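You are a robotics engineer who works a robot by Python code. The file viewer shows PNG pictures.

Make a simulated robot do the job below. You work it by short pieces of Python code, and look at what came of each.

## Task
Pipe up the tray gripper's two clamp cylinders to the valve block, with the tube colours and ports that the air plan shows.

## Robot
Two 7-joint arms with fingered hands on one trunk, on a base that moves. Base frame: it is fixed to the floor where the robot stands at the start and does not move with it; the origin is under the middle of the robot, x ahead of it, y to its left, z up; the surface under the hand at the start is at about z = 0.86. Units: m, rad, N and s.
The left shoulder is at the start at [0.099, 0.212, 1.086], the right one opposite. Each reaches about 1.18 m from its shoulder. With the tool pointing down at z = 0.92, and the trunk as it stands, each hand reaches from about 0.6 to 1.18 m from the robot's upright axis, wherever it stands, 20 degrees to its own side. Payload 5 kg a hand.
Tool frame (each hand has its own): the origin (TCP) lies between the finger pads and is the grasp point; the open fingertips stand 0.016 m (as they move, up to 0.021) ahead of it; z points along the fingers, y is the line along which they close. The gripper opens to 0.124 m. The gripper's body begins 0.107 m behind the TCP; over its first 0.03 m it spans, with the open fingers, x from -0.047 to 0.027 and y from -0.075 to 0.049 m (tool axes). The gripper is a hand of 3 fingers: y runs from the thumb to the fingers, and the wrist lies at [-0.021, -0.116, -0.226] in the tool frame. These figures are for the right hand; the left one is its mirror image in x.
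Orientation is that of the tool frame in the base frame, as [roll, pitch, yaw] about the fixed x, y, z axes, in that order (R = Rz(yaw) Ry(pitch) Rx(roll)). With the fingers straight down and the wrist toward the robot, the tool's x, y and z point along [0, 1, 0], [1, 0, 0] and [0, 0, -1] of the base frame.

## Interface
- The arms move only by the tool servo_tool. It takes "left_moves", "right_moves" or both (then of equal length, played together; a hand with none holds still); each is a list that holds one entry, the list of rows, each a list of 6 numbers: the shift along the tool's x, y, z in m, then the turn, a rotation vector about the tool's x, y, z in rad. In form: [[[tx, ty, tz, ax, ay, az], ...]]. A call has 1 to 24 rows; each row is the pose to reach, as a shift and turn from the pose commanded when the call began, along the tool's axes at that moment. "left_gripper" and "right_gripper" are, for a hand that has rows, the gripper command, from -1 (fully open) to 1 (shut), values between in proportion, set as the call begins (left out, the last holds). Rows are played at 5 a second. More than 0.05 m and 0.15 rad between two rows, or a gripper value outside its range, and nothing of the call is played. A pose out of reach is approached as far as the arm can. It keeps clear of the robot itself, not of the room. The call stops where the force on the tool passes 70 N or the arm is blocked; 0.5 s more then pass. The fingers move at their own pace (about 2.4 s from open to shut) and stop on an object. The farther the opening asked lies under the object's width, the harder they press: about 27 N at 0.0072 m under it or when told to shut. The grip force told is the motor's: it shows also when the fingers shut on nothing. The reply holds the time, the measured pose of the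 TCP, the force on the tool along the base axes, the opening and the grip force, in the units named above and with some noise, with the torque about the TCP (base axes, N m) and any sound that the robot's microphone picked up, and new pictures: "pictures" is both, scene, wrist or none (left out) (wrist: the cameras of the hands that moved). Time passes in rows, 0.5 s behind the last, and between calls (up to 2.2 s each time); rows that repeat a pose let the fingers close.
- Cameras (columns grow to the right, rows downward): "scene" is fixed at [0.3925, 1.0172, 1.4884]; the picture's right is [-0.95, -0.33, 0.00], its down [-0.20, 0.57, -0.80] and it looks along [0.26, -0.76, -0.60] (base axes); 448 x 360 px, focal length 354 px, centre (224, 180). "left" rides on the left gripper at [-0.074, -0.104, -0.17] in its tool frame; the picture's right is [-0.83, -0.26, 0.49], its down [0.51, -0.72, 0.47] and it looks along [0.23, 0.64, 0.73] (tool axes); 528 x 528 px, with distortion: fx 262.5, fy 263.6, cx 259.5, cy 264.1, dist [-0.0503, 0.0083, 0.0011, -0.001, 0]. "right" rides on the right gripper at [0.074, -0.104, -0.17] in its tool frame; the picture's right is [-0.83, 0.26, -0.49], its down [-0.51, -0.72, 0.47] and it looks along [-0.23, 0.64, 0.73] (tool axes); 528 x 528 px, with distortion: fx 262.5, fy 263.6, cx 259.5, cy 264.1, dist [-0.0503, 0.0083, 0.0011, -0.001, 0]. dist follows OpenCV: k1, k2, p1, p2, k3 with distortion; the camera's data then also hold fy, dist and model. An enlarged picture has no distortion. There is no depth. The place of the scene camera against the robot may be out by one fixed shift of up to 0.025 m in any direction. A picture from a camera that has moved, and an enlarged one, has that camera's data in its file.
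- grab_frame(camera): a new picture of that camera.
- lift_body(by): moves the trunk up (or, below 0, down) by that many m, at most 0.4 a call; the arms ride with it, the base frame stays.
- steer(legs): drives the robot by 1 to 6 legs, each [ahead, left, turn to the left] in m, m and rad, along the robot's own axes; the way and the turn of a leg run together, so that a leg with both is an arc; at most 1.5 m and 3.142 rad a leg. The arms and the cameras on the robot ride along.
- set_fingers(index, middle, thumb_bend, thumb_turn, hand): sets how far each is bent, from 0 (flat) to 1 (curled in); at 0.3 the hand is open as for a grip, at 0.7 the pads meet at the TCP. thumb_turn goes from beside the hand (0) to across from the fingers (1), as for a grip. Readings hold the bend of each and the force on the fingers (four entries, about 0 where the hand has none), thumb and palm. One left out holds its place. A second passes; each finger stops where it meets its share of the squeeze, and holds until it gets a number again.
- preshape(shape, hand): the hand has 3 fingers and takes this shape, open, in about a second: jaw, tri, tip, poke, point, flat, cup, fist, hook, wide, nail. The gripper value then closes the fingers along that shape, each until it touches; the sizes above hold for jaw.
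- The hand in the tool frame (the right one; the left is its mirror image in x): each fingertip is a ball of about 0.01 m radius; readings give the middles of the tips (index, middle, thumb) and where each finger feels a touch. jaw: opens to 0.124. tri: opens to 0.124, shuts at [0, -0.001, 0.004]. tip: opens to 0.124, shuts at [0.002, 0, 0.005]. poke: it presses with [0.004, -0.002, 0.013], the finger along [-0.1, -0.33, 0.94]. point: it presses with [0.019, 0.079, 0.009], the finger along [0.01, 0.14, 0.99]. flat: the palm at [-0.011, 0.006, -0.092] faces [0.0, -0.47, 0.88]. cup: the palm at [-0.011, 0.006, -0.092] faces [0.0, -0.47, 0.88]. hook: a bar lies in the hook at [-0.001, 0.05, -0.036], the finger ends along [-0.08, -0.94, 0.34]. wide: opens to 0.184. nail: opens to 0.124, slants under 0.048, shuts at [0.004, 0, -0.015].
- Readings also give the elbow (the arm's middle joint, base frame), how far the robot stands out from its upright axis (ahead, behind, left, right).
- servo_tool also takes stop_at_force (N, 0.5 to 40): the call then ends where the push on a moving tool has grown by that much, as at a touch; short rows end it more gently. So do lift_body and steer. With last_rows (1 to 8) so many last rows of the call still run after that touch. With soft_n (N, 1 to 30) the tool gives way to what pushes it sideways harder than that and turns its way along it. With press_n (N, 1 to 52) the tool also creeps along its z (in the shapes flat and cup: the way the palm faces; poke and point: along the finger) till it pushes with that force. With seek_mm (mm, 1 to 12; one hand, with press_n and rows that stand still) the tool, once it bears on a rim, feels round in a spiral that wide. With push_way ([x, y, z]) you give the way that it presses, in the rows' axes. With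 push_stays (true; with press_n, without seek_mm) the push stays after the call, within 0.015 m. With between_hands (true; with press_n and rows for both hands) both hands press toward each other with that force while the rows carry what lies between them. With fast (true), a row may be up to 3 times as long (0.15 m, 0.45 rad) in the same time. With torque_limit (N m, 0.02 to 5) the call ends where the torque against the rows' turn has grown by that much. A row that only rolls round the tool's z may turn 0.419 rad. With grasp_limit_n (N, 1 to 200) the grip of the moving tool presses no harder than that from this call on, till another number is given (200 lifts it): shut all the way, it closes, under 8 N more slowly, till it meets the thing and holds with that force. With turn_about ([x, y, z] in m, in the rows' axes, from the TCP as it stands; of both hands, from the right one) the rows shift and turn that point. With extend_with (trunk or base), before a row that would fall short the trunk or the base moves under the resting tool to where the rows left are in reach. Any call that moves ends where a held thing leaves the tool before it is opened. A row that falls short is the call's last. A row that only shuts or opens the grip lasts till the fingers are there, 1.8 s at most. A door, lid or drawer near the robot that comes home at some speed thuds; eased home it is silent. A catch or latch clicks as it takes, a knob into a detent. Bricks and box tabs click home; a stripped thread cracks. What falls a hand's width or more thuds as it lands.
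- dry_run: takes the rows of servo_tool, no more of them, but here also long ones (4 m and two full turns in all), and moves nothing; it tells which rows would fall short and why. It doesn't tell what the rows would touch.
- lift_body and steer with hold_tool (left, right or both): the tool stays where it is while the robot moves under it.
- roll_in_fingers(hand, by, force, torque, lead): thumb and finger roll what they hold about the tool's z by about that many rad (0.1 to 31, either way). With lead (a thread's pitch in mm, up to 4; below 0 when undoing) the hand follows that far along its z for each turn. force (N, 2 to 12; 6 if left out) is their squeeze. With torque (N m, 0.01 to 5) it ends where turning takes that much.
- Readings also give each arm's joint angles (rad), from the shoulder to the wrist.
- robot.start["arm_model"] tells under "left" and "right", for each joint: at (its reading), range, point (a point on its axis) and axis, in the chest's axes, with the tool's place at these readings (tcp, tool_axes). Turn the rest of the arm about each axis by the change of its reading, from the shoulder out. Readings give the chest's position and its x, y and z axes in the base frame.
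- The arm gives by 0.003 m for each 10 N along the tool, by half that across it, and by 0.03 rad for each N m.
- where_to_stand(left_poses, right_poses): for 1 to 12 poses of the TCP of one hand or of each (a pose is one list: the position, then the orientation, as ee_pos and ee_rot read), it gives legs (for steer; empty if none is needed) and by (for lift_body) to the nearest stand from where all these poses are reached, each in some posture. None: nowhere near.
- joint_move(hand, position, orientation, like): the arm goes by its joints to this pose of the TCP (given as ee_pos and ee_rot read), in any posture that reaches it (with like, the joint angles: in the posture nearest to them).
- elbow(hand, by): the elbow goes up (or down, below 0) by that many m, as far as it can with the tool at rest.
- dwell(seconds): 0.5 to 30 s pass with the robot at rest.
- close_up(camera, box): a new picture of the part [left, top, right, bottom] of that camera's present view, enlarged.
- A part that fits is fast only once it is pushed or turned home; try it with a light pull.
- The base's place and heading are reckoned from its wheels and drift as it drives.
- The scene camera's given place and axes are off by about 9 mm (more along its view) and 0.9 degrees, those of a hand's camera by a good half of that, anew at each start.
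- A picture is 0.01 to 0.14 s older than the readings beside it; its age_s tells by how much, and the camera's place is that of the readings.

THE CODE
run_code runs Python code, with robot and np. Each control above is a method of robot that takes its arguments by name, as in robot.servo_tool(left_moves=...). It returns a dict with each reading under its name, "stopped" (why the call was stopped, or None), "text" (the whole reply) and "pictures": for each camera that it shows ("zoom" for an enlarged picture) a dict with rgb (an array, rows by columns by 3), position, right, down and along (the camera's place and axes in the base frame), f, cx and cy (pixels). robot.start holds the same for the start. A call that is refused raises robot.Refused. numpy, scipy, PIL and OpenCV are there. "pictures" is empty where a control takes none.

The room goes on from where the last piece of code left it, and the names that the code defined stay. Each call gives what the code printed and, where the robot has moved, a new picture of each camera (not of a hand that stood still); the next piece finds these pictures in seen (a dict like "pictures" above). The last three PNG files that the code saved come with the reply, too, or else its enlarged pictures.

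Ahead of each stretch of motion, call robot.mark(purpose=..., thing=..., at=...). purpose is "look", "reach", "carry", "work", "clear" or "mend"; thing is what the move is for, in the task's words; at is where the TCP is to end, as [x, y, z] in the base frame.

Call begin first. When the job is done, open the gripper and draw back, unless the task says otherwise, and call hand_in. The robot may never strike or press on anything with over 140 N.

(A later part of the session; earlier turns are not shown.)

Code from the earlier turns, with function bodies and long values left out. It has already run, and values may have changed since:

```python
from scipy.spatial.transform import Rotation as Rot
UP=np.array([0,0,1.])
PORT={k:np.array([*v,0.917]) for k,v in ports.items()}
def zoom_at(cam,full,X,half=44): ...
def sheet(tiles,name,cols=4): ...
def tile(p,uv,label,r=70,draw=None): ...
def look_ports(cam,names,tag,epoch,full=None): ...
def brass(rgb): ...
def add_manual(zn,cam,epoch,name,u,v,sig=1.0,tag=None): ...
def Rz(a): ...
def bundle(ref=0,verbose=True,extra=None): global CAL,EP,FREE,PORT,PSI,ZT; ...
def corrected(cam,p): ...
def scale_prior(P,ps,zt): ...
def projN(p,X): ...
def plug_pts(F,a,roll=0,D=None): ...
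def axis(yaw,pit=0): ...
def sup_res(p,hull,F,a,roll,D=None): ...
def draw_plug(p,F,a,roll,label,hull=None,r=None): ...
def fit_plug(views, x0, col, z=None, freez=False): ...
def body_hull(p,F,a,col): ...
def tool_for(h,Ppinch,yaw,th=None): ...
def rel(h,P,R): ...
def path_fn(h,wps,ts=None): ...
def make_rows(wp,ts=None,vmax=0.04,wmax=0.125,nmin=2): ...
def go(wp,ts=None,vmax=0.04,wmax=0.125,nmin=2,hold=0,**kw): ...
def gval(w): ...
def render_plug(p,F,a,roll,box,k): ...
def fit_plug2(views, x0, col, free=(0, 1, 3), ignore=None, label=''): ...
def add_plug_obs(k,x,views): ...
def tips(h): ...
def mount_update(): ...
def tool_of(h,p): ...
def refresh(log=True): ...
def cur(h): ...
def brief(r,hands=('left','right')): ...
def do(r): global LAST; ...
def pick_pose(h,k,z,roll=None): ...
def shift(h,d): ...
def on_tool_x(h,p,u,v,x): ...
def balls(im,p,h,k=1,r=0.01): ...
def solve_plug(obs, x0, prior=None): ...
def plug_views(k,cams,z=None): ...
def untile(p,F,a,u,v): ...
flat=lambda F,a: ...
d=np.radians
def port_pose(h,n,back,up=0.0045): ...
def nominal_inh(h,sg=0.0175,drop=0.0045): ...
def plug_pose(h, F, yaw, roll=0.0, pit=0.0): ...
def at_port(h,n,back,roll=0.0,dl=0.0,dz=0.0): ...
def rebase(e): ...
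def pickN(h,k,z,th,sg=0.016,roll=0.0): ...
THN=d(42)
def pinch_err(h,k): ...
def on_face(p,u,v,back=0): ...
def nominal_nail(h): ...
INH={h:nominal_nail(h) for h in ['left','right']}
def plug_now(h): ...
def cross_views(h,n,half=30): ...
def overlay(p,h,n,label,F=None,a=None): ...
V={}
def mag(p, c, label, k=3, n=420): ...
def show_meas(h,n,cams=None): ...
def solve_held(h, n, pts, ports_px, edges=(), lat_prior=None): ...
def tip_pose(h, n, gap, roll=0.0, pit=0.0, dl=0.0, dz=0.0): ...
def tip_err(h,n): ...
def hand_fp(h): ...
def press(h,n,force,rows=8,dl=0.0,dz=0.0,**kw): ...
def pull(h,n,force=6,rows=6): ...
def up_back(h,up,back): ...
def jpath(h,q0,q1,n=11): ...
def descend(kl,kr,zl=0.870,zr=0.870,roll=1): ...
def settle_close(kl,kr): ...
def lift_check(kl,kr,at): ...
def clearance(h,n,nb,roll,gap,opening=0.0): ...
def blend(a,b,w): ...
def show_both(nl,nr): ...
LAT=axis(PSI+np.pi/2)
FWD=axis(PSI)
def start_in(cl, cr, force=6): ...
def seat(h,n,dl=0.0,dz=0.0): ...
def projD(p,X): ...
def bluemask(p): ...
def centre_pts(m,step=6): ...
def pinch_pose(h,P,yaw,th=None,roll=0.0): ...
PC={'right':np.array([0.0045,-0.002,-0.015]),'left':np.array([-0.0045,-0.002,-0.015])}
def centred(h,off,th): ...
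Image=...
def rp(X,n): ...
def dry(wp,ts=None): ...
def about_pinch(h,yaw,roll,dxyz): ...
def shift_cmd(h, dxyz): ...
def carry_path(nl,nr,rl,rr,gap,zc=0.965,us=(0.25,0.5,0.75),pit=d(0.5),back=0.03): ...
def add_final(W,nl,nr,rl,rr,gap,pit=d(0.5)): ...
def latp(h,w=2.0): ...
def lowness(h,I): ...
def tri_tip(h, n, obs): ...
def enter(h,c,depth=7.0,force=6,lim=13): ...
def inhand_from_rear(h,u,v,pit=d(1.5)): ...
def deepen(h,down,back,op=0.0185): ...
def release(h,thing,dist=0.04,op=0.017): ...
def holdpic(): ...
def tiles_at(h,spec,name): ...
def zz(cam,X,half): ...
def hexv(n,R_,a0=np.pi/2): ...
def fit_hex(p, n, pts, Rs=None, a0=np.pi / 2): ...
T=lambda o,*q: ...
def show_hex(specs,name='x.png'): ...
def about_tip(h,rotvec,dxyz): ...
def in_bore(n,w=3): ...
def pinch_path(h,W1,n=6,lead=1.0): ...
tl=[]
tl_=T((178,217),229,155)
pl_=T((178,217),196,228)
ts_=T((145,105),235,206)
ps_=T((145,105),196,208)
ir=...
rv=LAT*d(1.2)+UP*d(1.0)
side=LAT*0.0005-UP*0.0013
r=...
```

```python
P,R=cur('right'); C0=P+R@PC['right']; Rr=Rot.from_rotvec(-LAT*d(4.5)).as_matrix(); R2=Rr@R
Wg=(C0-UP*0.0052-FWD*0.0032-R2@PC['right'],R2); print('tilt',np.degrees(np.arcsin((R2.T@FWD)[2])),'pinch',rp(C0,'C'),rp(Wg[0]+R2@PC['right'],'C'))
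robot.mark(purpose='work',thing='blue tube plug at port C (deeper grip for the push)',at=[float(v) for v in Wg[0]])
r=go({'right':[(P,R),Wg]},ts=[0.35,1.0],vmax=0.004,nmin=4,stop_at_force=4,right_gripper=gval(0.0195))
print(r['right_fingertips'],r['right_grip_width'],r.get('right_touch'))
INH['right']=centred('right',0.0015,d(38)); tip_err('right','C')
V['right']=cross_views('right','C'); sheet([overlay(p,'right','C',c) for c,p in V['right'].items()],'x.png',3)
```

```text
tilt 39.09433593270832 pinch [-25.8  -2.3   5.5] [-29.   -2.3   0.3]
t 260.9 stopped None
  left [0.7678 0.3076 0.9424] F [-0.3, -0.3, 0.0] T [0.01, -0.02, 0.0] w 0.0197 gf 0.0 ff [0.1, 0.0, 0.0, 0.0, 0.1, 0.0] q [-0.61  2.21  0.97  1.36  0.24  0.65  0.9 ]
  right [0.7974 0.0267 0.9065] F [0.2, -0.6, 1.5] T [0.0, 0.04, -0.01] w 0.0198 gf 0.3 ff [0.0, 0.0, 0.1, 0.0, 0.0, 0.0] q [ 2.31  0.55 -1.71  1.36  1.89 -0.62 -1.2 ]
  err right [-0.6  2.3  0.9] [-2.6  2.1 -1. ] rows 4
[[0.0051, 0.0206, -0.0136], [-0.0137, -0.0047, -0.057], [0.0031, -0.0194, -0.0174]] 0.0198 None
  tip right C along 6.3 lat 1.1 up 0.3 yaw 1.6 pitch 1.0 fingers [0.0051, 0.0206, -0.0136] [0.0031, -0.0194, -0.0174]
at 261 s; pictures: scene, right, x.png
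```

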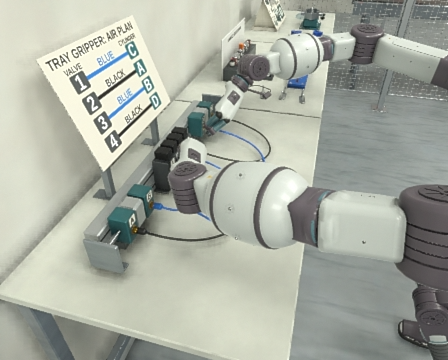

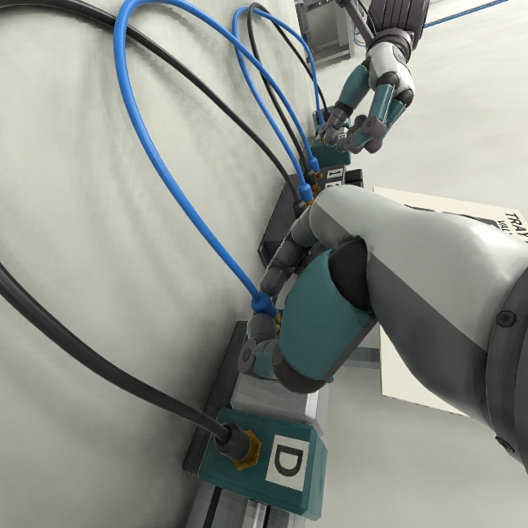

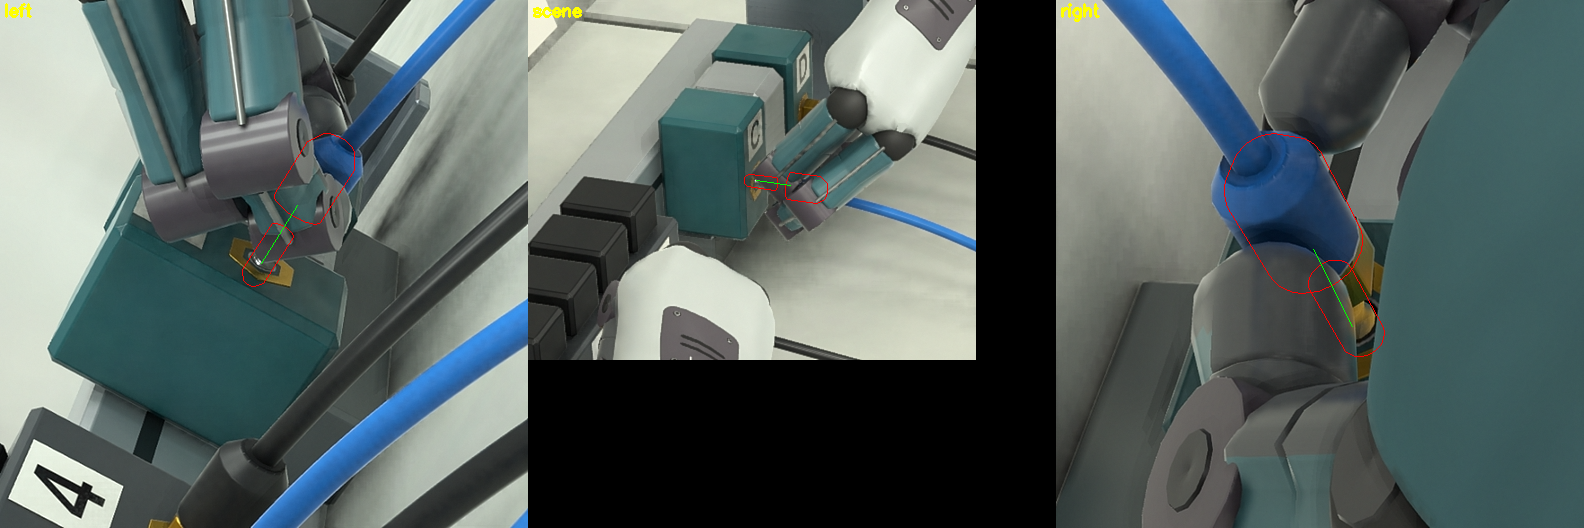

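```python
r=go({'right':[shift('right',[0,0,0])]},hold=2,right_gripper=1.0,grasp_limit_n=13)
print(r['right_fingertips'],r['right_grip_width'],r.get('right_touch')); hand_fp('right')
P,R=cur('right'); tc=(np.array(r['right_touch'][0])+np.array(r['right_touch'][2]))/2
print('touch centre',tc,rp(P+R@tc,'C'))
show_meas('right','C')
```

```text
t 262.5 stopped None
  left [0.7678 0.3073 0.9425] F [-0.6, 0.1, -0.7] T [0.0, -0.01, 0.01] w 0.0197 gf 0.1 ff [0.1, 0.0, 0.1, 0.0, 0.0, 0.0] q [-0.61  2.21  0.97  1.36  0.24  0.65  0.9 ]
  right [0.7983 0.0253 0.9044] F [0.1, -1.2, 0.7] T [-0.03, -0.01, -0.08] w 0.0096 gf 12.6 ff [9.8, 0.0, 0.0, 0.1, 10.6, 0.0] q [ 2.31  0.55 -1.71  1.36  1.89 -0.62 -1.2 ]
  err right [ 0.9 -1.4 -2.1] [ 0.8  1.1 -1.8] rows 4
[[0.0055, 0.0139, -0.0137], [-0.0116, -0.0056, -0.0683], [0.003, -0.0185, -0.0169]] 0.0096 [[0.005, 0.0071, -0.0141], None, [0.0016, -0.0095, -0.0124]]
  F along 0.0 lat -1.2 up 0.7
touch centre [ 0.0033 -0.0012 -0.0132] [-26.6  -0.5  -1.5]
at 263 s; pictures: scene, right, m_right.png
```

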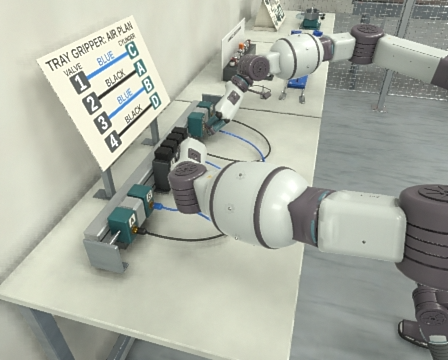

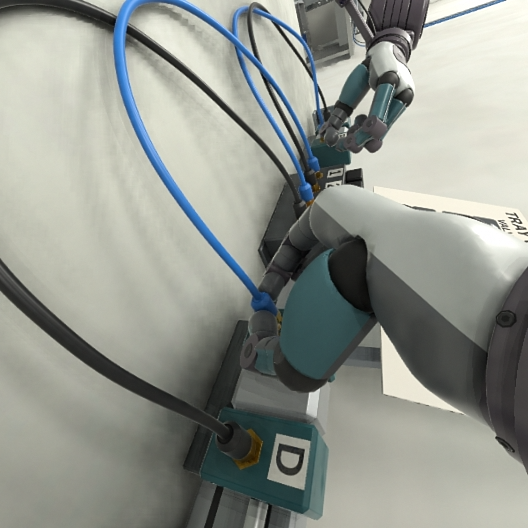

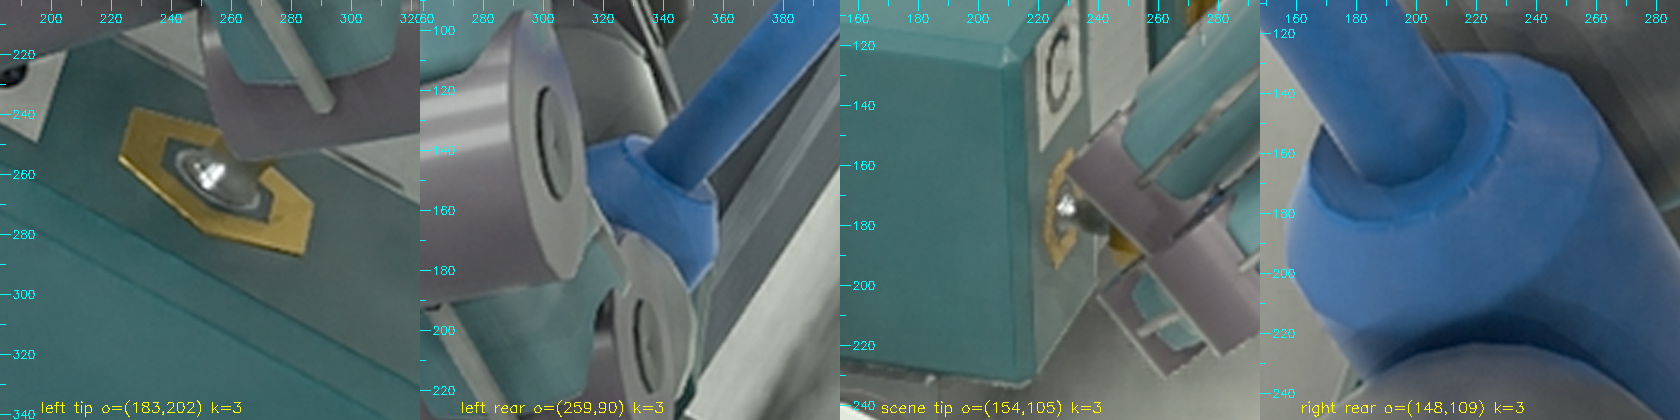

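```python
robot.mark(purpose='work',thing='blue tube plug into port C',at=[float(v) for v in cur('right')[0]+FWD*0.012])
r=seat('right','C',dz=0.0016,dl=-0.0003)
print(r['right_fingertips'],r['right_grip_width'],r.get('right_touch'))
show_meas('right','C')
```

```text
t 264.7 stopped None
  left [0.7665 0.3079 0.9439] F [-0.3, 0.3, 0.8] T [-0.03, 0.02, -0.03] w 0.0197 gf 0.0 ff [0.0, 0.0, 0.0, 0.0, 0.0, 0.0] q [-0.61  2.21  0.97  1.36  0.24  0.65  0.9 ]
  right [0.8146 0.0263 0.9056] F [-9.7, -4.9, -1.5] T [0.03, -0.06, -0.09] w 0.0089 gf 27.1 ff [22.6, 0.0, 0.0, 0.0, 28.5, 0.0] q [ 2.29  0.52 -1.68  1.3   1.91 -0.65 -1.25]
  > heard: snap
  tip right C along 23.5 lat -0.5 up -0.7 yaw 1.6 pitch 0.7 fingers [0.0101, 0.0122, -0.0148] [0.0063, -0.0161, -0.0168]
  F along -10.0 lat -4.3 up -1.5
t 266.0 stopped None
  left [0.768  0.3079 0.9425] F [-0.6, -0.2, 0.1] T [0.01, 0.0, 0.01] w 0.0197 gf 0.0 ff [0.1, 0.0, 0.1, 0.0, 0.1, 0.0] q [-0.61  2.21  0.97  1.36  0.24  0.65  0.9 ]
  right [0.8117 0.0241 0.906 ] F [4.1, -3.0, -1.0] T [0.06, 0.08, -0.2] w 0.0072 gf 26.9 ff [20.6, 0.0, 0.0, 0.1, 25.0, 0.1] q [ 2.29  0.53 -1.68  1.32  1.9  -0.64 -1.23]
  tip right C along 20.4 lat -2.7 up -0.2 yaw 1.2 pitch 0.8 fingers [0.0102, 0.0118, -0.0141] [0.0023, -0.0164, -0.017]
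  F along 3.9 lat -3.3 up -1.0
[[0.0102, 0.0118, -0.0141], [-0.0122, -0.002, -0.0718], [0.0023, -0.0164, -0.017]] 0.0072 [[0.0087, 0.0064, -0.0147], None, [0.002, -0.0079, -0.0146]]
at 266 s; pictures: scene, right, m_right.png
```

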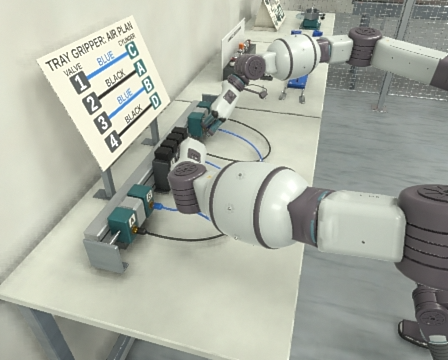

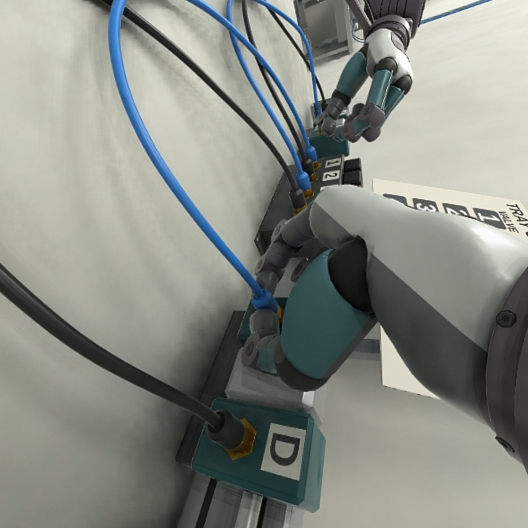

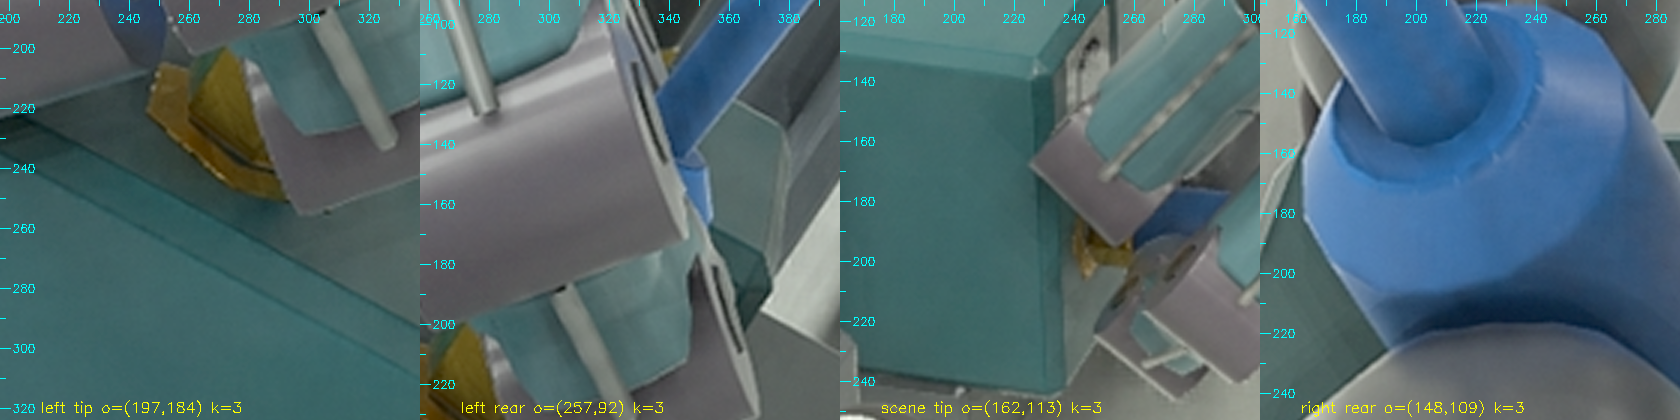

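```python
r=release('right','blue tube plug in port C',dist=0.045,op=0.024)
EL=pinch_pose('left',[0.57,0.39,1.07],d(12),THN,d(12)); ER=pinch_pose('right',[0.61,-0.04,1.07],d(-5),THN,0.0)
wl=[pinch_pose('left',[0.70,0.34,1.005],d(7),d(38),d(25)),EL]; wr=[pinch_pose('right',[0.72,0.005,1.005],d(1),d(40),0.0),ER]
rows=dry({'left':wl,'right':wr},[0.4,1.0])
```

```text
t 269.4 stopped None
  left [0.7667 0.3082 0.9427] F [0.7, -0.5, 0.5] T [0.0, -0.01, 0.0] w 0.0197 gf 0.0 ff [0.0, 0.0, 0.0, 0.1, 0.1, 0.0] q [-0.6   2.21  0.97  1.37  0.24  0.65  0.9 ]
  right [0.7882 0.0237 0.9475] F [0.5, 0.1, 0.1] T [-0.01, 0.02, 0.01] w 0.0262 gf 0.0 ff [0.0, 0.1, 0.0, 0.0, 0.0, 0.0] q [ 2.36  0.56 -1.7   1.4   1.87 -0.66 -1.15]
  err right [-2.8  1.6  1.5] [-1.3 -8.2  3.2] rows 6
[[0.0035, 0.023, -0.0145], [-0.0129, -0.0053, -0.057], [0.0023, -0.0227, -0.0159]] 0.0262 None
{'left_moves': 8, 'right_moves': 8} every row is in reach
left fingertips at the last pose, as now bent (base frame): [[0.575, 0.371, 1.073], [0.553, 0.4, 1.11], [0.567, 0.411, 1.067]]
right fingertips at the last pose, as now bent (base frame): [[0.613, -0.016, 1.07], [0.595, -0.042, 1.112], [0.61, -0.062, 1.072]]
at 269 s; pictures: scene, right
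```

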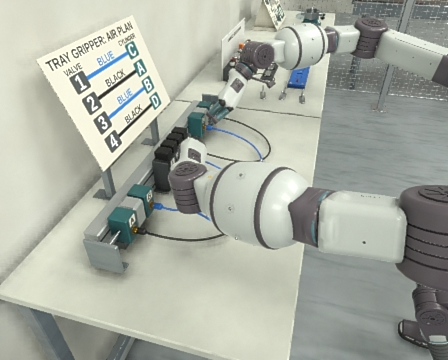

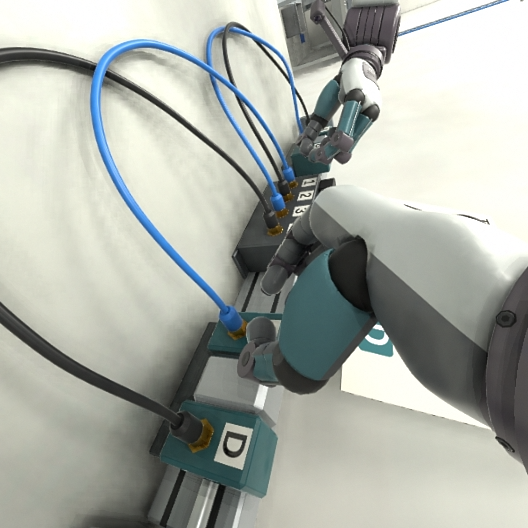

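```python
robot.mark(purpose='clear',thing='tubes and valve block',at=[float(v) for v in ER[0]])
r=go({'left':wl,'right':wr},ts=[0.4,1.0],nmin=12,left_gripper=-1.0,right_gripper=-1.0)
def cu(cam,box): return np.asarray(robot.close_up(camera=cam,box=box)['pictures']['zoom']['rgb']).astype(np.uint8)
full=corrected('scene',robot.grab_frame(camera='scene')['pictures']['scene'])
tl=[np.asarray(zoom_at('scene',full,X,half=hf)['rgb']).astype(np.uint8) for X,hf in [((PORT['A']+PORT['B'])/2,32),((PORT['2']+PORT['3'])/2,26),((PORT['C']+PORT['D'])/2,22)]]
sheet(tl,'ports.png',3)
sheet([cu('scene',[30,10,180,180]),cu('scene',[100,90,300,250])][1:],'tubes.png',1)
Image.fromarray(cu('scene',[20,10,220,180])).save('plan.png')
```

```text
t 272.9 stopped None
  left [0.5827 0.3892 1.0612] F [0.2, -0.1, 1.2] T [0.01, -0.01, 0.04] w 0.1219 gf 0.1 ff [0.0, 0.0, 0.1, 0.0, 0.0, 0.0] q [ 0.43  2.09  0.15  1.95 -0.24  0.36  1.33]
  right [ 0.6225 -0.0392  1.0613] F [-0.2, -0.8, -0.5] T [0.0, 0.0, -0.02] w 0.1127 gf 0.1 ff [0.0, 0.0, 0.1, 0.0, 0.0, 0.0] q [ 2.65  0.85 -1.76  1.96  1.51 -0.74 -0.49]
  err left [ 0.2 -0.6 -0.7] [-0.3 -1.6 -7.2] rows 12
  err right [ 0.3  0.9 -0.2] [-1.9  7.4  3.4] rows 12
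at 274 s; pictures: scene, right, left, ports.png, tubes.png, plan.png
```

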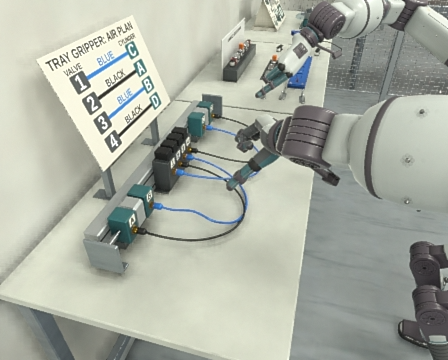

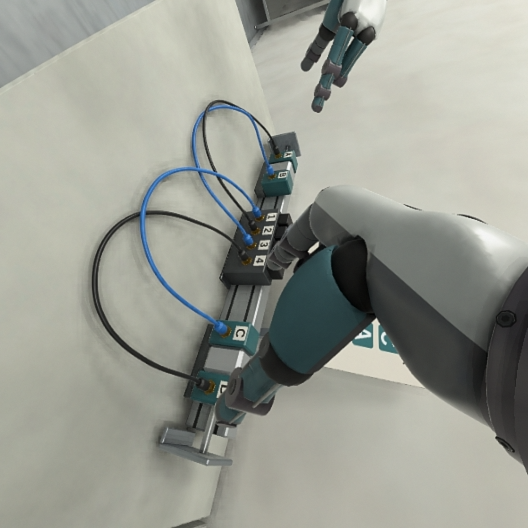

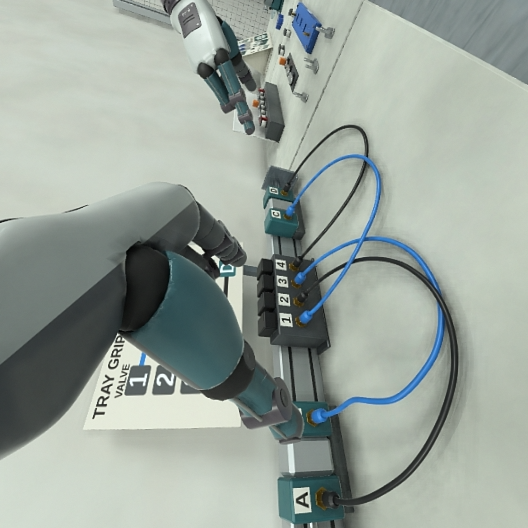

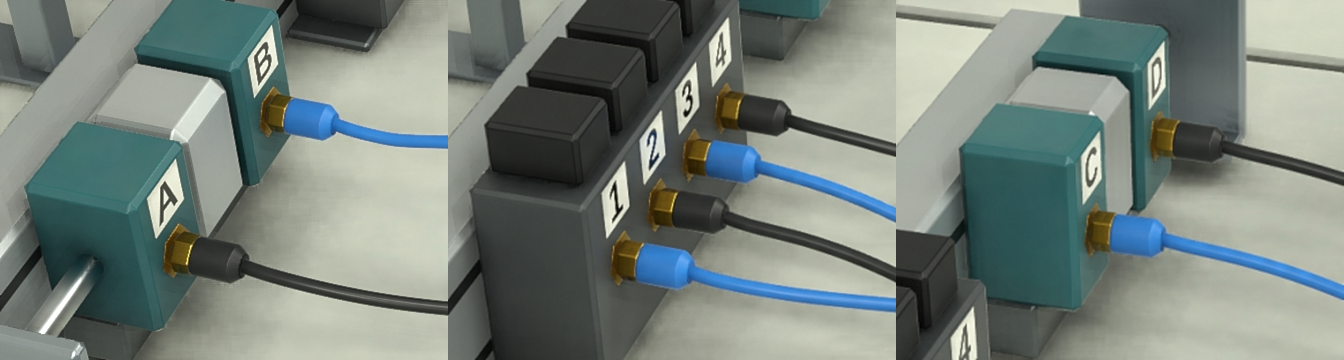

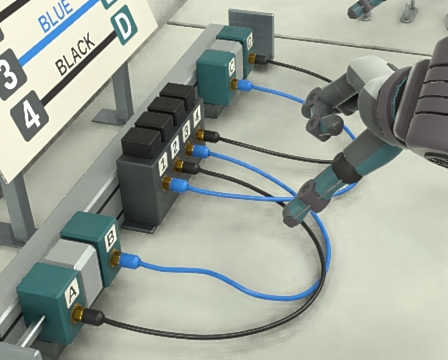

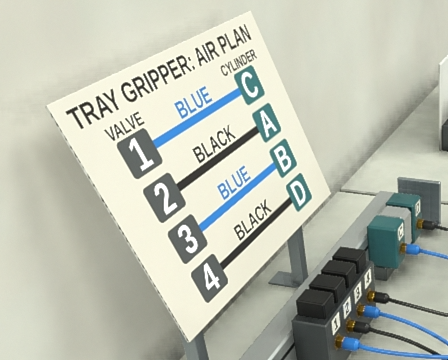

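Request:
hand_in()

```text
Handed in.
```

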